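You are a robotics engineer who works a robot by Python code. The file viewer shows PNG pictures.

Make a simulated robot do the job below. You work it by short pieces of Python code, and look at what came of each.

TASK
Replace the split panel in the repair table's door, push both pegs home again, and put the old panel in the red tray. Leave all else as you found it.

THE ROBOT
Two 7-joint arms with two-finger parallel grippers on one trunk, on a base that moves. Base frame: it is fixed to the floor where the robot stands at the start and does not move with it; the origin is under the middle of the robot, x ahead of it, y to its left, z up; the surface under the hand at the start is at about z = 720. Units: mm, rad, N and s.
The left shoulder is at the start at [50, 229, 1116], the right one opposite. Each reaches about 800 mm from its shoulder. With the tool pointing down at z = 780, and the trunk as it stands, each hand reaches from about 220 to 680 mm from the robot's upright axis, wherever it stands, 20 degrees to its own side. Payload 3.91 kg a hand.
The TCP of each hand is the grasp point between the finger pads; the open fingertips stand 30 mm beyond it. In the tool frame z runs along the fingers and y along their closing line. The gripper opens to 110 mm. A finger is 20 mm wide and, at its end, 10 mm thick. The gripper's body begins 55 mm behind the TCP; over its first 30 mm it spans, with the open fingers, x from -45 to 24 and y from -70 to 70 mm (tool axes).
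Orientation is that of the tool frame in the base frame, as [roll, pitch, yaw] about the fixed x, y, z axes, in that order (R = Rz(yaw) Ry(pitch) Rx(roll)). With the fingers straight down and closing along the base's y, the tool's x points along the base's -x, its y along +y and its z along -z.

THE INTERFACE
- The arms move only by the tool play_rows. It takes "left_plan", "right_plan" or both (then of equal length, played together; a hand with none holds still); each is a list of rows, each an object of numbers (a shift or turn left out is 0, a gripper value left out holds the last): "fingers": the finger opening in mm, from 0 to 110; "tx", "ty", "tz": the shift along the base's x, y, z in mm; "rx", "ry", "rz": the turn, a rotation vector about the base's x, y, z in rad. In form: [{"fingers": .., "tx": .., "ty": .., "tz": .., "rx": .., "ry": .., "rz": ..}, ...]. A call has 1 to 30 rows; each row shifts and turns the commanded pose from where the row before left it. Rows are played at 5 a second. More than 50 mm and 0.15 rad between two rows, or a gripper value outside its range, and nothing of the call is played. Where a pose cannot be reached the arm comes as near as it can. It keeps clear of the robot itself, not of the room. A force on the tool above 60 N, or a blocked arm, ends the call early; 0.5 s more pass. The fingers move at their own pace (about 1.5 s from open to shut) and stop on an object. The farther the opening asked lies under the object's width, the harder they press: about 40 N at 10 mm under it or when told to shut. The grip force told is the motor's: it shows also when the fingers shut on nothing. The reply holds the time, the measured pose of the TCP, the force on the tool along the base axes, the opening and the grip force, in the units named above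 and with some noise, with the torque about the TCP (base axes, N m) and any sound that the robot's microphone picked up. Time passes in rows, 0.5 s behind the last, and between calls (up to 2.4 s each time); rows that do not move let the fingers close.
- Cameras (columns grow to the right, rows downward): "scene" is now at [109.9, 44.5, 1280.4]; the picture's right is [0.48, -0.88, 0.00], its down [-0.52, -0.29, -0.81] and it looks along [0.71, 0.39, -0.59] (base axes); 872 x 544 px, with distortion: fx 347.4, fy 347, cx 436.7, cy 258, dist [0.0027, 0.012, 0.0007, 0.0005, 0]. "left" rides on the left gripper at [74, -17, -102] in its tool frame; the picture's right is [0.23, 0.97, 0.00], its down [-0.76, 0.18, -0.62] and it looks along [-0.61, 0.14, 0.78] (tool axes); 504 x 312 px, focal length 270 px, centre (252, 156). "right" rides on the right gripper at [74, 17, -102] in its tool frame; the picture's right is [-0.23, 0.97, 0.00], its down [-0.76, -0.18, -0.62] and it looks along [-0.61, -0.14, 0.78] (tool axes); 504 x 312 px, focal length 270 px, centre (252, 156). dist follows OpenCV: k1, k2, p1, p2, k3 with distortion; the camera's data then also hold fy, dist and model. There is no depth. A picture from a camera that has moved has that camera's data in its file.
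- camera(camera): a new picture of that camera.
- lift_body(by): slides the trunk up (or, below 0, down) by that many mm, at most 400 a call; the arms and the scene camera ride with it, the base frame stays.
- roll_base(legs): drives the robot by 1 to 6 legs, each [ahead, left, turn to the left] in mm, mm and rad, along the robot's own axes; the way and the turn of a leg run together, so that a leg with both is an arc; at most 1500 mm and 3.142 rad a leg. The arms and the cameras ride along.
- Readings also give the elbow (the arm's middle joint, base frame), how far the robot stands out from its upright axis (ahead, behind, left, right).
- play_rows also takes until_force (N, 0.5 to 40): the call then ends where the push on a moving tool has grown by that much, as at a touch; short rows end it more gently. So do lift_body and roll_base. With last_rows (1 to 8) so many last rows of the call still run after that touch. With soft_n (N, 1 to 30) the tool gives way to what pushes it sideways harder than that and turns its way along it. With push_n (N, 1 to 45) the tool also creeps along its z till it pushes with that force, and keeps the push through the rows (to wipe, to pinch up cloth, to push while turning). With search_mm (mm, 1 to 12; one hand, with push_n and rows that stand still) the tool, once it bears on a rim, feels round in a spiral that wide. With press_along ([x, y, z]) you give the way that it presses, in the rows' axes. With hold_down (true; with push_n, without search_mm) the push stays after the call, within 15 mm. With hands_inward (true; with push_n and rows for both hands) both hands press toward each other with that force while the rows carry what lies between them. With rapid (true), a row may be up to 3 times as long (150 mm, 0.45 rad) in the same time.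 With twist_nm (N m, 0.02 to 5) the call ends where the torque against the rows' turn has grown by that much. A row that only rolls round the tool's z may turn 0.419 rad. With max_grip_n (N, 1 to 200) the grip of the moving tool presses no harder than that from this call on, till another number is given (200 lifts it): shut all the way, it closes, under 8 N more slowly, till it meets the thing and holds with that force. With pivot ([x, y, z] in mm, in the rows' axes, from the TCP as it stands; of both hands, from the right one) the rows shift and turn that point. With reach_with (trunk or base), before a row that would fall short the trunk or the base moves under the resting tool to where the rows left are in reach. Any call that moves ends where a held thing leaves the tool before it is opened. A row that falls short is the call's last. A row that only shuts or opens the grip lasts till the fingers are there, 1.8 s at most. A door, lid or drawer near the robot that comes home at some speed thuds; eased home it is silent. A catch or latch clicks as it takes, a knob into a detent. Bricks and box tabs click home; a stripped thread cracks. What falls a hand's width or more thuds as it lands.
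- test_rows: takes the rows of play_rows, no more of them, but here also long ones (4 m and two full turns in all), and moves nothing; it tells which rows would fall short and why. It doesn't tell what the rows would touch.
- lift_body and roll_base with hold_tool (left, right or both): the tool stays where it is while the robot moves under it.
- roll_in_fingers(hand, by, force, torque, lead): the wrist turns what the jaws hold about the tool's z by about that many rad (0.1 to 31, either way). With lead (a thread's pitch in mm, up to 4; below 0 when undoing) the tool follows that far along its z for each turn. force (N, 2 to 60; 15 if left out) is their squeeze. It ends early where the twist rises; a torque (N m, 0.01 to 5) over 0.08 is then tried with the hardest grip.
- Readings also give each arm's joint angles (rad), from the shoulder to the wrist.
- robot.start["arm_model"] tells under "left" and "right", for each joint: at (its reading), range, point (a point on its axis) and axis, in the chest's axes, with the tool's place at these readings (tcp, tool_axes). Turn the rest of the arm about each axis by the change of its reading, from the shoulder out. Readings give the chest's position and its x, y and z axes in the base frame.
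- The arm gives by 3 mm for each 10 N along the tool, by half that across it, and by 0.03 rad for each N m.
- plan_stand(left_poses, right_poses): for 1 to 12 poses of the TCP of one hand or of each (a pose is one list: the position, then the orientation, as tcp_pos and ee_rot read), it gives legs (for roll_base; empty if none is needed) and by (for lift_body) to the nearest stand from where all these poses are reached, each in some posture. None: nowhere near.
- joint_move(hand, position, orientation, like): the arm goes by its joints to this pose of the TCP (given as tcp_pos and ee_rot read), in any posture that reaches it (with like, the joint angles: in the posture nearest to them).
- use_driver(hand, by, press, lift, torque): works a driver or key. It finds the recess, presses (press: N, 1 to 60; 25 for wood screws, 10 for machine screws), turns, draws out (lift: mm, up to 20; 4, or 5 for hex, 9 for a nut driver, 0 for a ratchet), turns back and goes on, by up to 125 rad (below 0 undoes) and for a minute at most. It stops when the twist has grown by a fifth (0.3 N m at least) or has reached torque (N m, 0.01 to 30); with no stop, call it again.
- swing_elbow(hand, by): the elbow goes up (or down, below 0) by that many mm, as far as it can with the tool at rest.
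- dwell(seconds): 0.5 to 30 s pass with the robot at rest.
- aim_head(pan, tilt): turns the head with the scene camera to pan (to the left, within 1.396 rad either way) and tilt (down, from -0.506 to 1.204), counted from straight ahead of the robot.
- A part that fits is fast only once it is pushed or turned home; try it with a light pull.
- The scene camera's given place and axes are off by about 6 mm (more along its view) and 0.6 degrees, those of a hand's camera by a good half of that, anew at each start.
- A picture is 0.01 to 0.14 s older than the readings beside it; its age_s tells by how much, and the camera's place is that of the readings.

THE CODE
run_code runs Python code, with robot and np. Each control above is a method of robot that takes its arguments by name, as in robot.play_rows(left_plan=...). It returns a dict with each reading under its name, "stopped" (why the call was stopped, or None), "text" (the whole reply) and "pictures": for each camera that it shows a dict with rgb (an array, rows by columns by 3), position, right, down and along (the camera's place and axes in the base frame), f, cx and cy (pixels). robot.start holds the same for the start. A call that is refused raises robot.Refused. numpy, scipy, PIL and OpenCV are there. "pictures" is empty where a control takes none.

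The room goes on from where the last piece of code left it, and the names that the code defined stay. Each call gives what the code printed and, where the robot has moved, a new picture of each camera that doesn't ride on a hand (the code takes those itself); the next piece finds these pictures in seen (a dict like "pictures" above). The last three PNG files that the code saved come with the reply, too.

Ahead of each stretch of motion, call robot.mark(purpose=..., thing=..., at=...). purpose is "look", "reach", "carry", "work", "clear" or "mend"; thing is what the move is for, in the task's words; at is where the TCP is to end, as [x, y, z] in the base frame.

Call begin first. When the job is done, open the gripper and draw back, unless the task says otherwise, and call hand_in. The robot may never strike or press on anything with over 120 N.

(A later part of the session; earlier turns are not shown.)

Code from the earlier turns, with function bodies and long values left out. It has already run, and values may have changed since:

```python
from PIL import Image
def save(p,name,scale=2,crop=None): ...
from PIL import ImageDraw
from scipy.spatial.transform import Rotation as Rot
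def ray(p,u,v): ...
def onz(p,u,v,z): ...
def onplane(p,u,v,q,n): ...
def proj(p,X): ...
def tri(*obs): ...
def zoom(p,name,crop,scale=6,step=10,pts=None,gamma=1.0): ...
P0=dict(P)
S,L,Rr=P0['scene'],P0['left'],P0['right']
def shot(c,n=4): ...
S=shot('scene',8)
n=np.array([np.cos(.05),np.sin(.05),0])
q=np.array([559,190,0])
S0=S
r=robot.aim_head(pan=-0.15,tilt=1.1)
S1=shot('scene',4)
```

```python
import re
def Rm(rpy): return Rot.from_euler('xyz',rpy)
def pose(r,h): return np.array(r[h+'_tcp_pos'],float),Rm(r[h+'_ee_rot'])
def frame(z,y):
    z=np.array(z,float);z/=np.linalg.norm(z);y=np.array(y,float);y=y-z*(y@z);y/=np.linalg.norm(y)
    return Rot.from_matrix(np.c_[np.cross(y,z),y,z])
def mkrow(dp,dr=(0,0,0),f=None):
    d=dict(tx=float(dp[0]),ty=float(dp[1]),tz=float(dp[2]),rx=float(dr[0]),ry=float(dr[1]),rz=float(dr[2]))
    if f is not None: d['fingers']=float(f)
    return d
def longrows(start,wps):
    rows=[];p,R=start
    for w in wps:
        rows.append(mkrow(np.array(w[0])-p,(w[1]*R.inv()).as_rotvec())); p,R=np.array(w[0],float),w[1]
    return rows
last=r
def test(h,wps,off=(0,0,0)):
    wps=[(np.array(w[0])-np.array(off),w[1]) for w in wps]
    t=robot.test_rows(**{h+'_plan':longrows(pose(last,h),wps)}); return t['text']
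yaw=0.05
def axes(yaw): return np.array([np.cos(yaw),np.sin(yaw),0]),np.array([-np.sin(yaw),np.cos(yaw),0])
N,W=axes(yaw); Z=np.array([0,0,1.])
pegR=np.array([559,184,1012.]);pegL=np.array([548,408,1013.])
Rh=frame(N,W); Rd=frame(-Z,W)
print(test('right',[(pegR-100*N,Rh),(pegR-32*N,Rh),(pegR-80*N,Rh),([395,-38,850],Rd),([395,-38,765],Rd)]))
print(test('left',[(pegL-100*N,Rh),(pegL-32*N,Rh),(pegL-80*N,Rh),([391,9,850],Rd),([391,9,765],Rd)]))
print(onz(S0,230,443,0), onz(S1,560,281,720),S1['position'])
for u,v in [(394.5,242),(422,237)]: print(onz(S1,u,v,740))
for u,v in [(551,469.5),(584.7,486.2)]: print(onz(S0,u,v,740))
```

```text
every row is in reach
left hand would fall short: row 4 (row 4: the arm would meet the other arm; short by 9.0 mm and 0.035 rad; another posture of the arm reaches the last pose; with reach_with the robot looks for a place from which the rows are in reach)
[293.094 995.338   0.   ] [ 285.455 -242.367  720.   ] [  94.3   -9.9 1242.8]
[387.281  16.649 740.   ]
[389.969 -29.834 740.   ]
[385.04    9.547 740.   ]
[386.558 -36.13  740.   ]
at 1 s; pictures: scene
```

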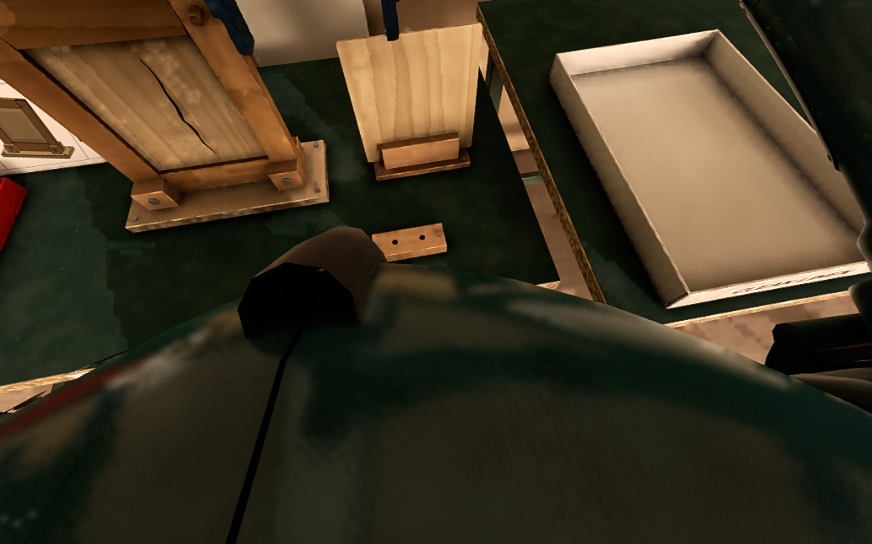

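```python
from scipy.spatial.transform import Slerp
from scipy.ndimage import gaussian_filter1d
cmd={h:pose(last,h) for h in ['left','right']}
def dense(start,wps,v,w,blend):
    ps=[np.array(start[0],float)]+[np.array(x[0],float) for x in wps]; Rs=[start[1]]+[x[1] for x in wps]
    T=[0]
    for i in range(len(wps)):
        vv=wps[i][2] if len(wps[i])>2 else v
        T.append(T[-1]+max(np.linalg.norm(ps[i+1]-ps[i])/vv,(Rs[i+1]*Rs[i].inv()).magnitude()/w,1e-3))
    t=np.linspace(0,T[-1],600)
    Pp=np.array([np.interp(t,T,np.array(ps)[:,k]) for k in range(3)]).T
    Q=Slerp(T,Rot.concatenate(Rs))(np.clip(t,0,T[-1])).as_quat()
    for i in range(1,len(Q)):
        if Q[i]@Q[i-1]<0: Q[i]*=-1
    A=np.c_[Pp,Q]
    if len(wps)>1 and blend>0:
        E=np.r_[2*A[0]-A[:0:-1],A,2*A[-1]-A[-2::-1]]
        A=gaussian_filter1d(E,min(blend/T[-1]*600,100),axis=0)[599:1199]
    return A,T[-1]
def sample(A,n,ramp=1.5):
    tt=np.linspace(0,n,2001); vel=np.minimum(1,np.minimum(tt,n-tt)/ramp); s=np.r_[0,np.cumsum((vel[1:]+vel[:-1])/2)]; s/=s[-1]
    s=np.interp(np.arange(n+1),tt,s)*(len(A)-1)
    B=np.array([np.interp(s,np.arange(len(A)),A[:,k]) for k in range(7)]).T
    R=Rot.from_quat(B[:,3:])
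    return [mkrow(B[i+1,:3]-B[i,:3],(R[i+1]*R[i].inv()).as_rotvec()) for i in range(n)]
def plan(moves,v=42,w=0.135,blend=0.8,fingers={},fat={}):
    D={h:dense(cmd[h],m,v,w,blend) for h,m in moves.items()}
    n=max(2,int(np.ceil(max(d[1] for d in D.values())+1.5)))
    out={}
    for h in D:
        rows=sample(D[h][0],n)
        if h in fingers: rows[min(n-1,fat.get(h,0))]['fingers']=float(fingers[h])
        out[h+'_plan']=rows
    return out
def show(r,hs=('left','right')):
    print('t',r['time'],'stopped:',r['stopped'],'chest',r['chest position'])
    for h in hs:
        p,R=pose(r,h)
        print(h,p,'err',(p-cmd[h][0]).round(1),(R*cmd[h][1].inv()).as_rotvec().round(3),'F',r[h+'_force'],'T',r[h+'_ft_torque'],'open',r[h+'_opening'],r[h+'_grip_force'])
    known=('time','left_tcp','left_ee','left_force:','left_ft','left_open','left_grip','left_joint','left_elbow','right_tcp','right_ee','right_force:','right_ft','right_open','right_grip','right_joint','right_elbow','trunk travel','robot x','stands','chest','head pan')
    for l in r['text'].split('\n'):
        if not l.startswith(known): print('  >',l)
def go(moves,v=42,w=0.135,blend=0.8,fingers={},fat={},hold=0,check=True,**kw):
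    global last
    pl=plan(moves,v,w,blend,fingers,fat)
    for k in pl: pl[k]+= [mkrow((0,0,0)) for i in range(hold)]
    n=len(next(iter(pl.values()))); assert n<=30,n
    if check:
        t=robot.test_rows(**pl)['text']
        if 'every row is in reach' not in t: raise Exception(t)
    last=robot.play_rows(**pl,**kw)
    for h,m in moves.items():
        cmd[h]=(np.array(m[-1][0],float),m[-1][1]) if not last['stopped'] else pose(last,h)
    show(last,list(moves)); return last
robot.mark(purpose='reach',thing='both pegs',at=list(pegR-95*N))
robot.aim_head(pan=0.42,tilt=0.62)
go({'right':[(pegR-95*N,Rh)],'left':[(pegL-95*N,Rh)]},fingers={'left':40,'right':40})
print(last['left_joint angles'],last['right_joint angles'],last['left_elbow'],last['right_elbow'],last['pictures'].keys())
L1=shot('left');R1=shot('right');S2=shot('scene');rd1=last
save(L1,'l.png',2);save(R1,'r.png',2)
```

```text
t 6.1 stopped: None chest [-0.2, 1.2, 1116.7]
right [ 465.8  178.5 1012.9] err [ 1.7 -0.8  0.9] [-0.007  0.002 -0.001] F [1.2, 0.5, 0.0] T [-0.01, 0.01, 0.01] open 39.8 0.1
left [ 453.9  403.9 1014.3] err [0.8 0.6 1.3] [-0.001  0.006 -0.004] F [-0.1, -0.2, 0.2] T [0.0, 0.0, 0.03] open 39.8 0.0
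  > left joints allow a turn about the tool's z of: [5.236, -0.873]
  > right joints allow a turn about the tool's z of: [4.014, -1.92]
[1.187, 1.726, -1.621, 2.29, -0.672, -0.73, 2.119] [1.761, -0.41, -2.037, 1.524, -2.803, 1.751, -1.042] [25.0, 538.4, 1124.5] [326.0, -88.1, 1157.7] dict_keys([])
at 6 s; pictures: scene, l.png, r.png
```

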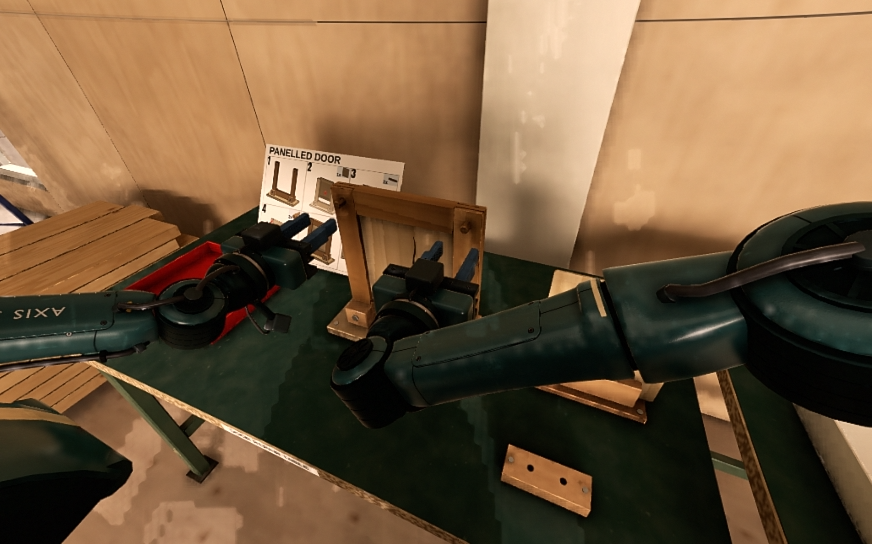

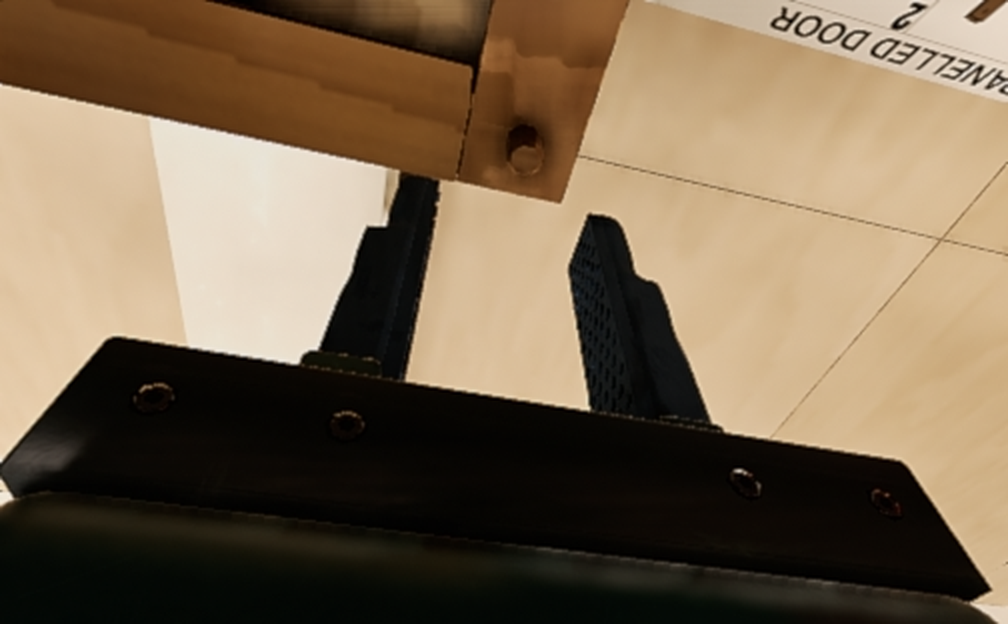

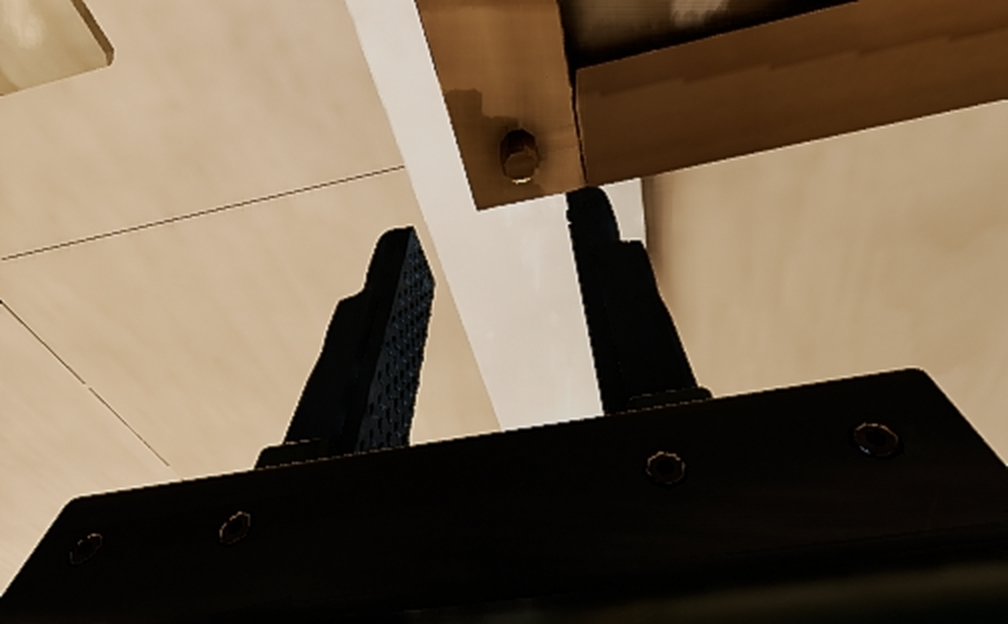

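```python
zoom(L1,'a.png',(180,20,340,150),7,gamma=.55)
zoom(R1,'b.png',(170,20,330,160),7,gamma=.55)
zoom(S2,'c.png',(270,170,500,290),5,gamma=.6)
```

```text
at 6 s; pictures: a.png, b.png, c.png
```

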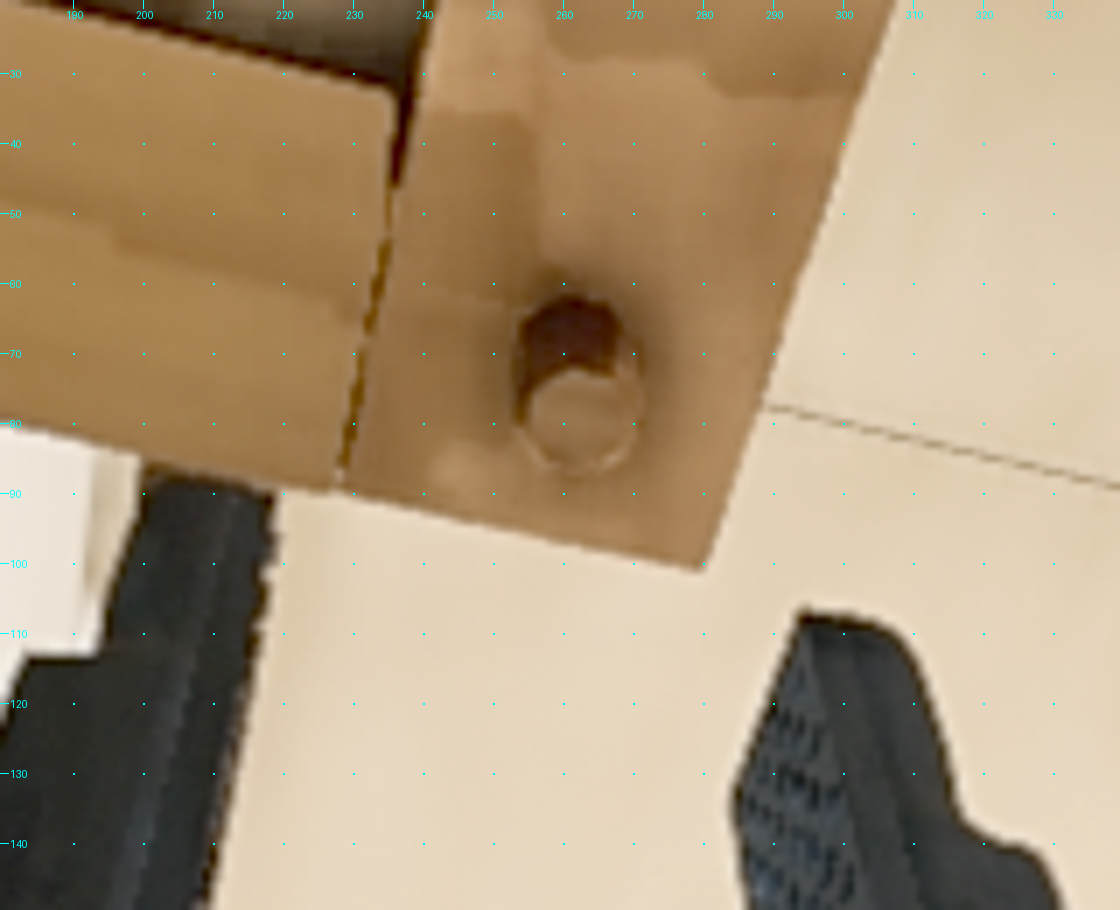

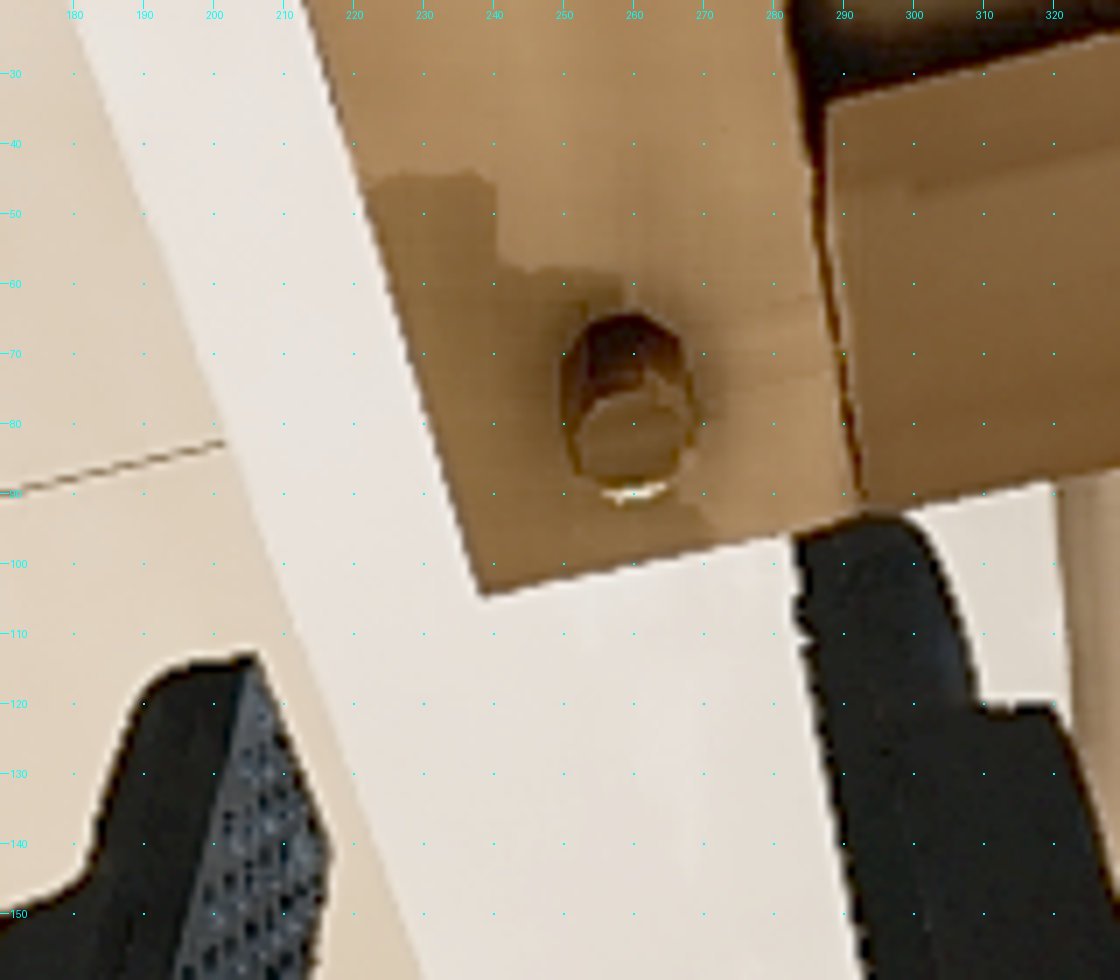

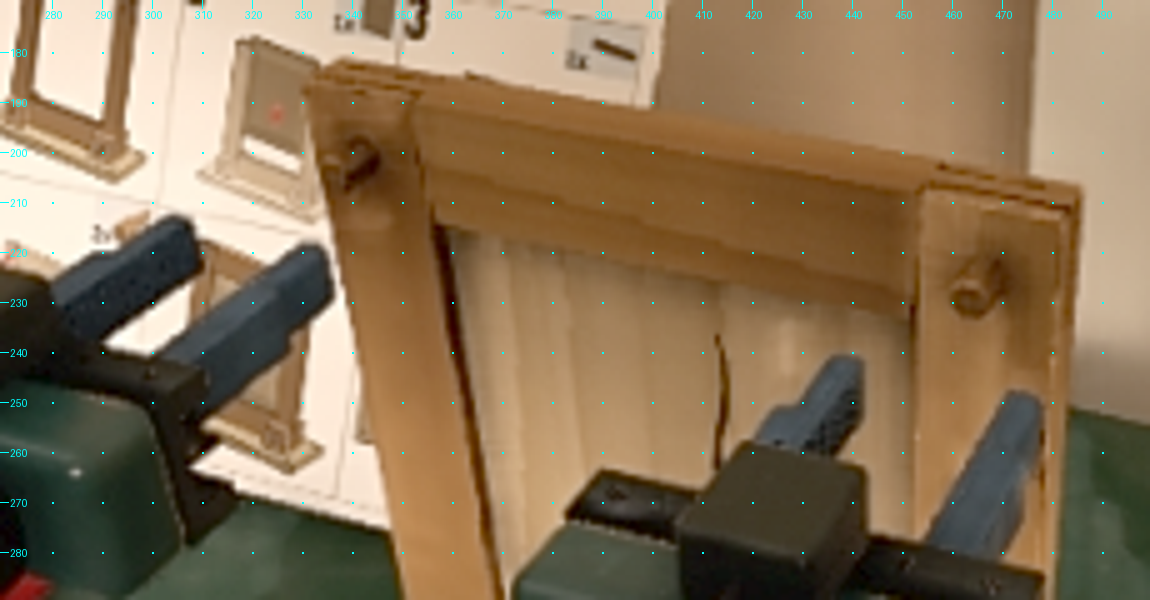

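```python
def tiles(items,name,half=12,scale=10,cols=4,gamma=.55):
    n=len(items);sz=2*half*scale+scale
    out=Image.new('RGB',(cols*(sz+4),((n+cols-1)//cols)*(sz+4)))
    for i,it in enumerate(items):
        p,u,v=it[:3]; a=(255*(p['rgb']/255.)**gamma).astype(np.uint8)
        u0,v0=int(round(u))-half,int(round(v))-half
        im=Image.fromarray(a).crop((u0,v0,u0+2*half+1,v0+2*half+1)).resize((sz,sz),Image.BICUBIC)
        d=ImageDraw.Draw(im);x=(u-u0+.5)*scale;y=(v-v0+.5)*scale
        d.line([x-4,y,x+4,y],fill='cyan');d.line([x,y-4,x,y+4],fill='cyan');d.text((2,2),f'{i} {u:.1f},{v:.1f} '+(str(it[3]) if len(it)>3 else ''),fill='cyan')
        out.paste(im,((i%cols)*(sz+4),(i//cols)*(sz+4)))
    out.save(name)
L0,R0=P0['left'],P0['right']
tiles([(L0,76.5,198.5),(L0,173,212.3),(L0,372,241.7),(L0,442,251.3),(R0,42.7,274),(R0,117.3,263.7),(R0,332.3,234.2),(R0,437.5,219.2),
(L0,352.7,118.3),(L0,152.5,75.5),(R0,147.5,125.5),(R0,352,80.5),(L1,293.5,106.5),(L1,219,89.5),(R1,206,112.7),(R1,282,95.7)],'a.png',15,9)
tiles([(S1,317.5,190),(S1,316,145.5),(S1,287,181),(S1,154,202),(S1,135.5,218.5),(S1,215,152),(S1,394.5,242),(S1,422,237),(S1,438.5,234),(S1,380.5,171),(S1,463.5,158),(S1,336,41),(S1,482,23.5),(S1,195,15),(S1,139,58.5),(S1,187,35)],'b.png')
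```

```text
at 6 s; pictures: a.png, b.png
```

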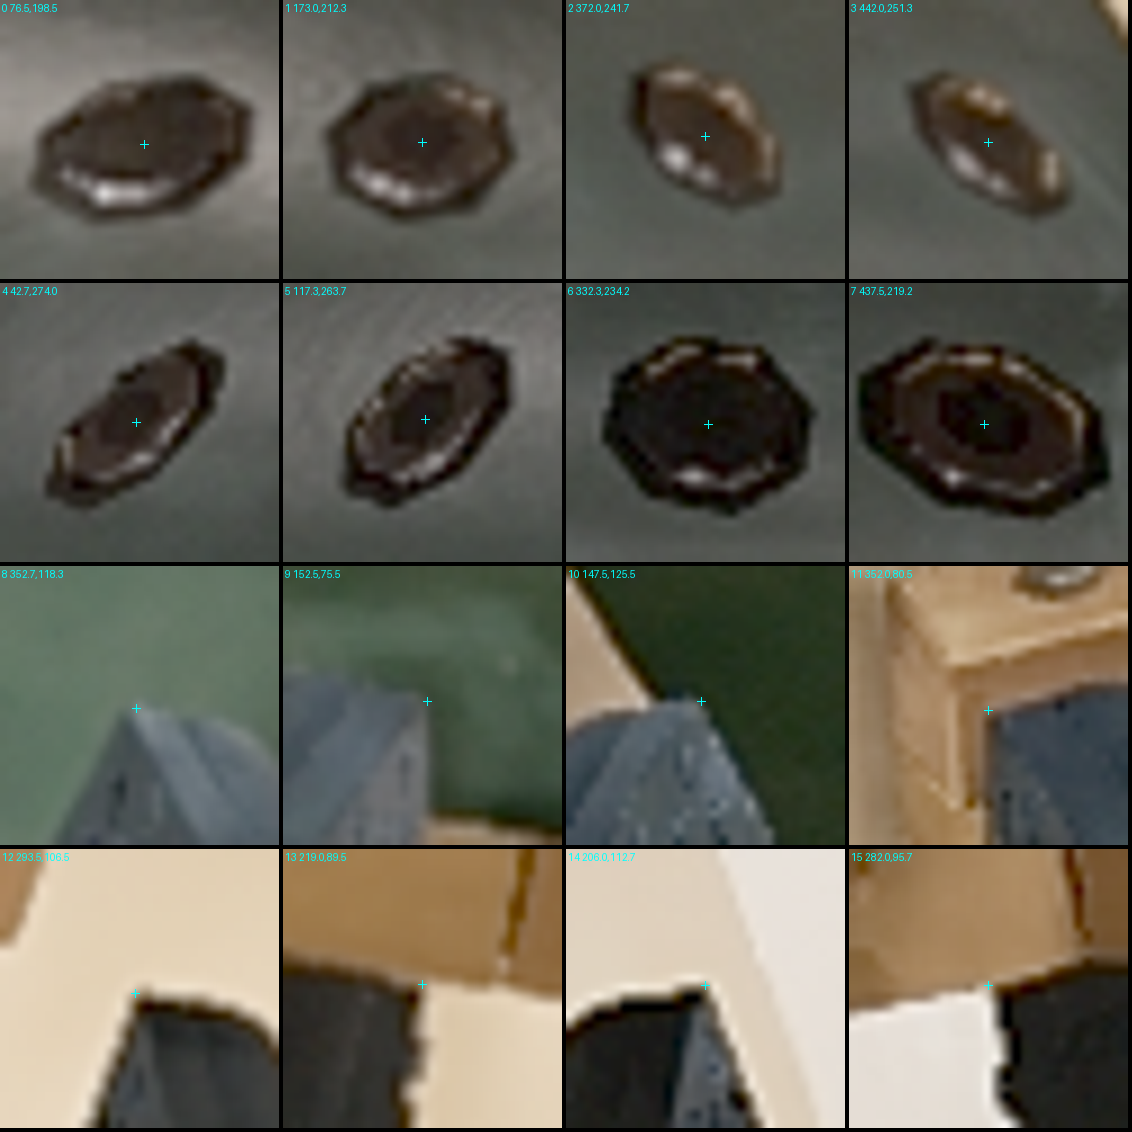

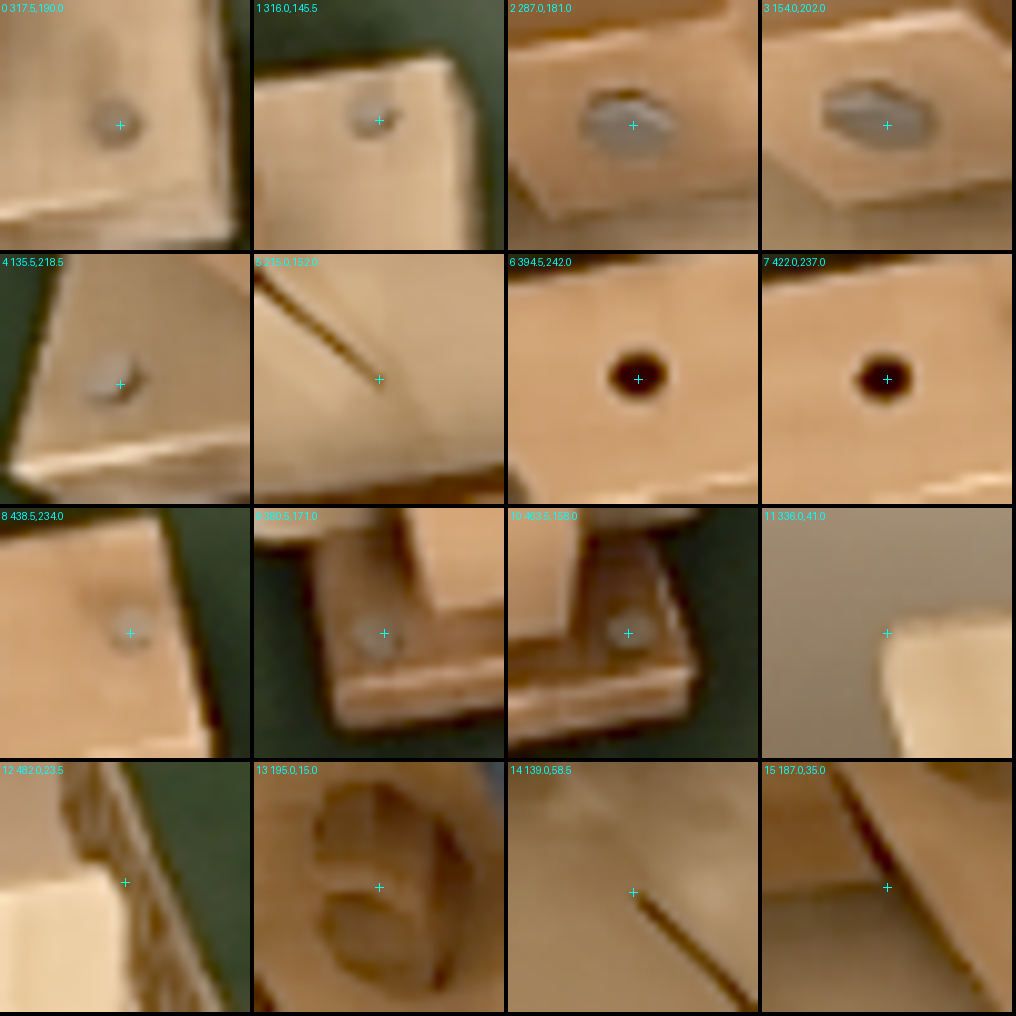

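```python
def camR(p): return np.c_[p['right'],p['down'],p['along']]
for h,p,r in [('left',L0,robot.start),('left',L1,rd1),('right',R0,robot.start),('right',R1,rd1)]:
    t,R=pose(r,h); print(h,R.inv().apply(p['position']-t),(R.inv()*Rot.from_matrix(camR(p))).as_rotvec())
from scipy.optimize import least_squares
V={'S0':(S0,'scene',robot.start),'S1':(S1,'scene',robot.start),'S2':(S2,'scene',rd1),'L0':(L0,'left',robot.start),'L1':(L1,'left',rd1),'R0':(R0,'right',robot.start),'R1':(R1,'right',rd1)}
OBS={
'sFR':{'S0':(499,365.8),'R0':(327.2,61.2),'S1':(317.2,190)},
'sBR':{'S0':(516.6,325.3),'R0':(333.7,116.8),'S1':(315.4,145.1)},
'bR':{'S0':(478.8,345),'R0':(360,65),'S1':(286.5,180.8)},
'bL':{'S0':(381.5,307.3),'L0':(256,128.5),'S1':(153.3,201.1)},
'sFL':{'S0':(362.5,312.3),'L0':(278,120.5),'S1':(134.9,218.2)},
'crack':{'S0':(442.8,297),'L0':(186.7,148.5),'R0':(438.5,84),'S1':(215,152)},
'rkL':{'S0':(566,381.3),'R0':(263.7,91),'S1':(380,171.2)},
'rkR':{'S0':(670,422.3),'R0':(182,112.7),'S1':(463.7,157.8)},
'pTL':{'S0':(587.5,271),'R0':(293,192),'S1':(335.8,40.7)},
'pTR':{'S0':(757,314),'R0':(145,220),'S1':(482,22.5)},
'hR':{'S0':(584.7,486.2),'R0':(201.5,4.3),'S1':(421.7,236.9)},
'hL':{'S0':(551,469.5),'L0':(26.5,3),'S1':(394.5,241.6)},
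'hsR':{'S0':(607.5,497),'R0':(183.5,10.5),'S1':(438.5,233.5)},
'TL':{'S0':(364.3,177.3),'S2':(330.3,187),'L1':(280,101.3)},
'TLi':{'S0':(385.3,181),'L1':(228,89.8)},
'TR':{'S0':(516.5,208.6),'S2':(483.3,211.6),'R1':(238.3,105)},
'TRi':{'S0':(486.3,203.3),'S2':(453.3,207.3),'R1':(292.5,93.2)},
'rbL':{'S0':(388,205.3),'S2':(355.7,214.3),'L1':(236,32.6)},
'rbR':{'S0':(483.7,228.3),'S2':(451.5,233.3),'R1':(287.3,34.3),'S1':(186,34)},
'pegR':{'S0':(495.4,225),'S2':(463.8,229),'R1':(259.8,82.7),'S1':(194.5,19.2)},
'pegL':{'S0':(370,194.8),'L1':(262,79.8)},
}
# points fixed in the tool frame: (view, hand, name, sign, opening or None, u, v)
TOBS=[('L0','left','s2',-1,None,76.3,198.8),('L0','left','s1',-1,None,172.8,212.6),('L0','left','s1',1,None,372,241.7),('L0','left','s2',1,None,442.2,251.5),
('R0','right','s2',-1,None,42.7,274),('R0','right','s1',-1,None,117.5,263.9),('R0','right','s1',1,None,332.3,234.2),('R0','right','s2',1,None,437.5,219.5),
('L0','left','tip',1,109.9,352.2,118.2),('L0','left','tip',-1,109.9,152.3,75),('R0','right','tip',-1,109.8,147.2,125.1),('R0','right','tip',1,109.8,352,80.8),
('L1','left','tip',1,39.8,293.5,106.3),('L1','left','tip',-1,39.8,219.2,89.5),('R1','right','tip',-1,39.8,206,112.7),('R1','right','tip',1,39.8,282.3,95.7),
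('L1','left','tip2',1,39.8,283.5,134),('R1','right','tip2',-1,39.8,216.5,141),('L0','left','tip2',1,109.9,337.5,144),('R0','right','tip2',-1,109.8,161.5,152)]
CAL={c:np.zeros(6) for c in ['scene','left','right']}
def fix(p,c,e=None):
    e=CAL[c] if e is None else e
    M=camR(p); q=dict(p); q['position']=p['position']+M@e[:3]; M2=M@Rot.from_rotvec(e[3:]).as_matrix()
    q['right'],q['down'],q['along']=M2.T; return q
TN=['s1','s2','tip','tip2'];T0=[[22,22,-62],[22,45,-62],[9,0,30],[-9,0,30]]
def extra(X,T):
    return [(X['TL'][2]-X['TR'][2])/.3,(X['TLi'][2]-X['TL'][2])/.3,(X['TRi'][2]-X['TR'][2])/.3,(X['pegL'][2]-X['pegR'][2])/.4,(X['bL'][2]-X['bR'][2])/.3,
    (X['sFR'][2]-X['sFL'][2])/.3,(X['sFR'][2]-X['sBR'][2])/.3,(X['rkL'][2]-X['rkR'][2])/.3,(X['hL'][2]-X['hR'][2])/.3,(X['pTL'][2]-X['pTR'][2])/.5,(X['rkL'][2]-730)/4,
    (T['tip'][2]-30)/1,(T['tip2'][2]-T['tip'][2])/.3,(T['tip'][0]+T['tip2'][0])/.3,T['tip'][1]/.5,T['tip2'][1]/.5,
    ((X['TL']+X['TR']-X['bL']-X['bR'])@W)/.6]
def BA(verbose=True):
    global X,T
    names=list(OBS); x0=np.r_[np.zeros(18),np.ravel(T0),np.ravel([tri(*[(fix(*V[k][:2]),*uv) for k,uv in OBS[n].items()])[0] for n in names])]
    def unpack(x):
        return {c:x[6*i:6*i+6] for i,c in enumerate(CAL)},{n:x[18+3*i:21+3*i] for i,n in enumerate(TN)},{n:x[18+3*len(TN)+3*i:21+3*len(TN)+3*i] for i,n in enumerate(names)}
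    def res(x,lab=None):
        C,T,X=unpack(x); F={k:fix(v[0],v[1],C[v[1]]) for k,v in V.items()}; o=[]
        for n in names:
            for k,uv in OBS[n].items():
                e=proj(F[k],X[n])-uv; o+=list(e/.6)
                if lab is not None and np.abs(e).max()>.9: lab.append((n,k,e.round(1)))
        for k,h,n,s,op,u,v in TOBS:
            t,R=pose(V[k][2],h); q=T[n]*[1,s,1]+[0,s*(op or 0)/2,0]
            e=proj(F[k],t+R.apply(q))-(u,v); o+=list(e/.6)
            if lab is not None and np.abs(e).max()>.9: lab.append((n,s,k,e.round(1)))
        for c in C: o+=list(C[c]/(np.array([4,4,6,.007,.007,.007])*(1 if c=='scene' else .6)))
        return np.r_[o,extra(X,T)]
    s=least_squares(res,x0,loss='soft_l1',f_scale=2,x_scale='jac'); lab=[];res(s.x,lab)
    C,T,X=unpack(s.x);CAL.update(C)
    sd=unpack(np.sqrt(np.diag(np.linalg.inv(s.jac.T@s.jac))))
    if verbose:
        print(s.cost,lab);print(C);print(T)
        for n in X: print(n,X[n].round(1),sd[2][n].round(1))
BA()
```

```text
left [  74.069  -17.977 -102.181] [-0.567 -0.448  1.288]
left [  74.503  -18.937 -102.058] [-0.568 -0.45   1.288]
right [  72.541   15.772 -101.091] [-0.479 -0.603  1.719]
right [  73.005   15.971 -101.514] [-0.478 -0.603  1.724]
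43.162066636878286 [('pTL', 'S0', array([ 0.5, -1.1])), ('rbR', 'S1', array([ 1. , -0.3])), ('tip', 1, 'L1', array([ 1.4, -0.5])), ('tip', -1, 'L1', array([2.3, 0.7])), ('tip', -1, 'R1', array([1.1, 0.1])), ('tip2', -1, 'R1', array([1.7, 0.1]))]
{'scene': array([ 4.325, -5.586, 11.394, -0.005, -0.015,  0.003]), 'left': array([-0.389,  0.664, -1.016, -0.007,  0.002, -0.   ]), 'right': array([ 3.109, -3.185,  1.555,  0.005, -0.001,  0.006])}
{'s1': array([ 23.364,  24.599, -64.092]), 's2': array([ 23.136,  45.059, -63.889]), 'tip': array([ 9.541,  0.593, 30.234]), 'tip2': array([-9.567,  0.491, 30.157])}
sFR [518.  146.1 740.3] [2.  0.9 2.3]
sBR [627.1 150.9 740.3] [2.7 1.  2.3]
bR [526.6 191.3 763.3] [1.6 0.6 1.4]
bL [517.8 409.3 763.3] [1.6 0.8 1.4]
sFL [504.2 452.5 740.3] [2.1 1.7 2.3]
crack [559.8 287.  813.1] [1.9 1.  1.8]
rkL [549.3  32.9 733.1] [2.3 0.8 2.6]
rkR [ 556.  -126.4  733.1] [2.3 1.2 2.6]
pTL [583.5  53.7 954.1] [2.3 0.6 1.9]
pTR [ 591.  -145.8  954.2] [2.3 1.1 1.9]
hR [391.8 -26.1 741.9] [1.3 0.7 1.9]
hL [389.9  19.  741.9] [1.5 0.7 1.9]
hsR [393.2 -54.3 743. ] [1.5 0.8 2.8]
TL [ 550.3  435.5 1035.9] [1.2 0.7 0.8]
TLi [ 553.2  392.4 1035.9] [1.3 0.5 0.8]
TR [ 565.2  168.5 1036. ] [1.1 0.5 0.8]
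TRi [ 561.5  212.9 1035.9] [1.1 0.5 0.8]
rbL [550.8 390.3 991.7] [1.3 0.5 0.7]
rbR [559.7 215.  991.6] [1.3 0.4 0.7]
pegR [ 544.   189.9 1013.8] [1.1 0.4 0.7]
pegL [ 533.6  413.3 1014. ] [1.4 0.6 0.8]
at 6 s; pictures: none, as the robot has not moved
```

```python
def nomcam(h):
    M=Rot.from_rotvec([-0.5675,-0.449,1.288] if h=='left' else [-0.4785,-0.603,1.7215]).as_matrix()
    pos=np.array([74,-17 if h=='left' else 17,-102.])
    return dict(position=pos,right=M[:,0],down=M[:,1],along=M[:,2],f=270.2,cx=252.,cy=156.)
NOM={h:nomcam(h) for h in ['left','right']}
print(camR(NOM['left']).T,camR(NOM['right']).T)
def tcpc(p,h):
    R=Rot.from_matrix(camR(p))*Rot.from_matrix(camR(NOM[h])).inv(); return p['position']-R.apply(NOM[h]['position']),R
CAL={c:np.zeros(7) for c in CAL}
def fix(p,c,e=None):
    e=CAL[c] if e is None else e
    M=camR(p); q=dict(p); q['position']=p['position']+M@e[:3]; M2=M@Rot.from_rotvec(e[3:6]).as_matrix()
    q['f']=p['f']*(1+e[6]); q['fy']=p.get('fy',p['f'])*(1+e[6]); q['cx']=p['cx']-.5;q['cy']=p['cy']-.5
    q['right'],q['down'],q['along']=M2.T; return q
def BA(verbose=True):
    global X,T
    names=list(OBS); x0=np.r_[np.zeros(21),np.ravel(T0),np.ravel([tri(*[(fix(*V[k][:2]),*uv) for k,uv in OBS[n].items()])[0] for n in names])]
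    def unpack(x):
        return {c:x[7*i:7*i+7] for i,c in enumerate(CAL)},{n:x[21+3*i:24+3*i] for i,n in enumerate(TN)},{n:x[21+3*len(TN)+3*i:24+3*len(TN)+3*i] for i,n in enumerate(names)}
    def res(x,lab=None):
        C,T,X=unpack(x); F={k:fix(v[0],v[1],C[v[1]]) for k,v in V.items()}; o=[]; FN={h:fix(NOM[h],h,C[h]) for h in NOM}
        for n in names:
            for k,uv in OBS[n].items():
                e=proj(F[k],X[n])-uv; o+=list(e/.6)
                if lab is not None and np.abs(e).max()>.9: lab.append((n,k,e.round(1)))
        for k,h,n,s,op,u,v in TOBS:
            q=T[n]*[1,s,1]+[0,s*(op or 0)/2,0]
            if V[k][1]==h: e=proj(FN[h],q)-(u,v)
            else:
                t,R=pose(V[k][2],h); e=(proj(F[k],t+R.apply(q))-(u,v))/2
            o+=list(e/.5)
            if lab is not None and np.abs(e).max()>.9: lab.append((n,s,k,e.round(1)))
        for c in C: o+=list(C[c]/(np.array([4,4,8,.007,.007,.007,.003])*(1 if c=='scene' else .6)))
        return np.r_[o,extra(X,T)]
    s=least_squares(res,x0,loss='soft_l1',f_scale=2,x_scale='jac'); lab=[];res(s.x,lab)
    C,T,X=unpack(s.x);CAL.update(C)
    sd=unpack(np.sqrt(np.diag(np.linalg.inv(s.jac.T@s.jac))))
    if verbose:
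        print(s.cost,lab);print(C);print(T)
        for n in X: print(n,X[n].round(1),sd[2][n].round(1))
BA()
for h,p,n in [('left',L1,'pegL'),('right',R1,'pegR')]:
    t,R=tcpc(p,h); print(h,t,(R*Rh.inv()).as_rotvec(),R.inv().apply(X[n]-t))
# door yaw from the long top edge in each hand picture
def edgepts(p,a,b,n=30,half=4,sign=0,ch=None):
    g=p['rgb'].astype(np.float32); g=g.mean(2) if ch is None else g@np.array(ch,np.float32)
    from scipy.ndimage import map_coordinates
    a=np.array(a,float);b=np.array(b,float);d=(b-a)/np.linalg.norm(b-a);m=np.array([-d[1],d[0]]);out=[]
    s=np.arange(-half,half+.01,.1)
    for t in np.linspace(0,1,n):
        c=a+(b-a)*t
        pr=np.mean([map_coordinates(g,[c[1]+s*m[1]+k*d[1],c[0]+s*m[0]+k*d[0]],order=1) for k in (-1,0,1)],0)
        gr=gaussian_filter1d(pr,6,order=1); gr=np.abs(gr) if sign==0 else gr*sign
        out.append(c+m*s[np.argmax(gr)])
    return np.array(out)
for h,p,a,b in [('left',L1,(5,42.5),(190,82)),('right',R1,(330,85.5),(498,51))]:
    E=edgepts(p,a,b);Q=np.array([onz(fix(p,h),u,v,1036) for u,v in E]);c=np.polyfit(Q[:,1],Q[:,0],1);print(h,-c[0],np.polyval(c,302),np.std(np.polyval(c,Q[:,1])-Q[:,0]))
for h,p,a,b in [('left',L0,(156,88.5),(283,110)),('right',R0,(320,50),(490,2)),('scene',S0,(357,321),(500,380.5)),('scene',S1,(137,232),(325,202))]:
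    E=edgepts(p,a,b,half=2.5);Q=np.array([onz(fix(p,h),u,v,722) for u,v in E]);c=np.polyfit(Q[:,1],Q[:,0],1);print(h,-c[0],np.polyval(c,302),np.std(np.polyval(c,Q[:,1])-Q[:,0]))
```

```text
[[ 0.227  0.974 -0.001]
 [-0.762  0.177 -0.623]
 [-0.606  0.142  0.782]] [[-0.225  0.974  0.001]
 [-0.762 -0.176 -0.624]
 [-0.607 -0.141  0.782]]
32.81661326586408 [('pTL', 'S0', array([ 0.4, -1. ])), ('rbR', 'S0', array([-1. ,  0.2]))]
{'scene': array([ 3.866, -7.023, 11.276, -0.005, -0.014,  0.003, -0.001]), 'left': array([-1.46 ,  0.277, -2.335, -0.007,  0.001, -0.001,  0.   ]), 'right': array([ 2.605, -2.528,  2.471,  0.006, -0.004,  0.005, -0.   ])}
{'s1': array([ 23.18 ,  24.991, -64.199]), 's2': array([ 23.049,  45.686, -64.066]), 'tip': array([ 9.616,  0.828, 30.068]), 'tip2': array([-9.62 ,  0.9  , 30.043])}
sFR [519.2 145.  739.5] [2.  0.8 2.3]
sBR [628.5 149.6 739.4] [2.7 0.9 2.3]
bR [527.8 190.2 762.5] [1.6 0.6 1.5]
bL [519.  408.7 762.5] [1.7 0.8 1.5]
sFL [505.5 452.  739.5] [2.1 1.7 2.3]
crack [561.  285.9 812.6] [1.9 1.  1.9]
rkL [550.6  31.5 732.2] [2.3 0.8 2.5]
rkR [ 557.3 -128.3  732.2] [2.3 1.2 2.5]
pTL [584.2  52.6 954.3] [2.2 0.6 1.9]
pTR [ 592.1 -147.2  954.3] [2.2 1.1 1.9]
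hR [392.  -27.2 742.9] [1.4 0.7 1.9]
hL [389.8  17.8 743. ] [1.5 0.7 1.9]
hsR [393.9 -55.6 742.5] [1.5 0.8 2.8]
TL [ 551.5  434.8 1036.5] [1.3 0.7 0.8]
TLi [ 554.3  391.4 1036.5] [1.3 0.5 0.9]
TR [ 565.3  167.5 1036.8] [1.2 0.5 0.8]
TRi [ 561.6  211.8 1036.7] [1.1 0.5 0.9]
rbL [551.9 389.2 991.7] [1.3 0.5 0.7]
rbR [559.7 213.9 992.4] [1.3 0.4 0.7]
pegR [ 544.1  188.8 1014.5] [1.1 0.4 0.7]
pegL [ 535.1  412.6 1014.5] [1.4 0.6 0.8]
left [ 453.848  401.876 1013.936] [-0.     0.004 -0.004] [-0.971  6.989 81.617]
right [ 466.405  177.374 1013.786] [-0.004  0.003 -0.   ] [-0.973  7.581 78.18 ]
left 0.04571156291133852 556.1228425972417 0.10173068924439656
right 0.04372549321083651 555.0265752407367 0.10756616064886285
left 0.0413488904558589 496.8617614871558 0.21841035204373604
right 0.042474695661011724 497.62401262526816 0.20983928302968788
scene 0.038998699362740946 497.44550007189224 0.2690666852996532
scene 0.040839501532562446 497.2385148139481 0.23152238189075167
at 6 s; pictures: none, as the robot has not moved
```

```python
yaw=0.042; N,W=axes(yaw); Rh=frame(N,W); Rd=frame(-Z,W)
def aim(h,p,target,R=None):
    t,Rc=tcpc(p,h)
    return (cmd[h][0]+np.array(target)-t, cmd[h][1] if R is None else R*Rc.inv()*cmd[h][1])
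robot.mark(purpose='reach',thing='both pegs',at=list(X['pegR']-16*N))
go({'right':[aim('right',R1,X['pegR']-30*N,Rh)],'left':[aim('left',L1,X['pegL']-30*N,Rh)]},v=20,fingers={'left':30,'right':30},hold=1)
L2=shot('left');R2=shot('right');S3=shot('scene');rd2=last
for h,p in [('left',L2),('right',R2)]:
    t,R=tcpc(p,h);print(h,t,(R*Rh.inv()).as_rotvec())
zoom(fix(L2,'left'),'a.png',(180,20,330,160),7,gamma=.55,pts=X.values())
zoom(fix(R2,'right'),'b.png',(170,20,320,160),7,gamma=.55,pts=X.values())
zoom(fix(S3,'scene'),'c.png',(290,170,500,270),5,gamma=.6,pts=X.values())
```

```text
t 7.6 stopped: None chest [-0.0, 1.1, 1117.1]
right [ 513.1  189.7 1013.6] err [1.2 0.3 0.9] [-0.005 -0.005  0.006] F [-0.3, 0.3, 0.4] T [0.02, -0.02, 0.0] open 29.5 0.0
left [ 505.4  410.8 1015.9] err [ 1.  -1.9  2.3] [0.004 0.    0.002] F [0.5, 0.0, 0.8] T [-0.01, -0.02, -0.02] open 29.8 0.1
  > left joints allow a turn about the tool's z of: [5.061, -0.873]
  > right joints allow a turn about the tool's z of: [4.014, -1.92]
left [ 504.92   411.055 1014.58 ] [ 0.003 -0.003  0.002]
right [ 513.493  188.589 1014.013] [ 0.002 -0.008  0.006]
at 8 s; pictures: scene, a.png, b.png, c.png
```

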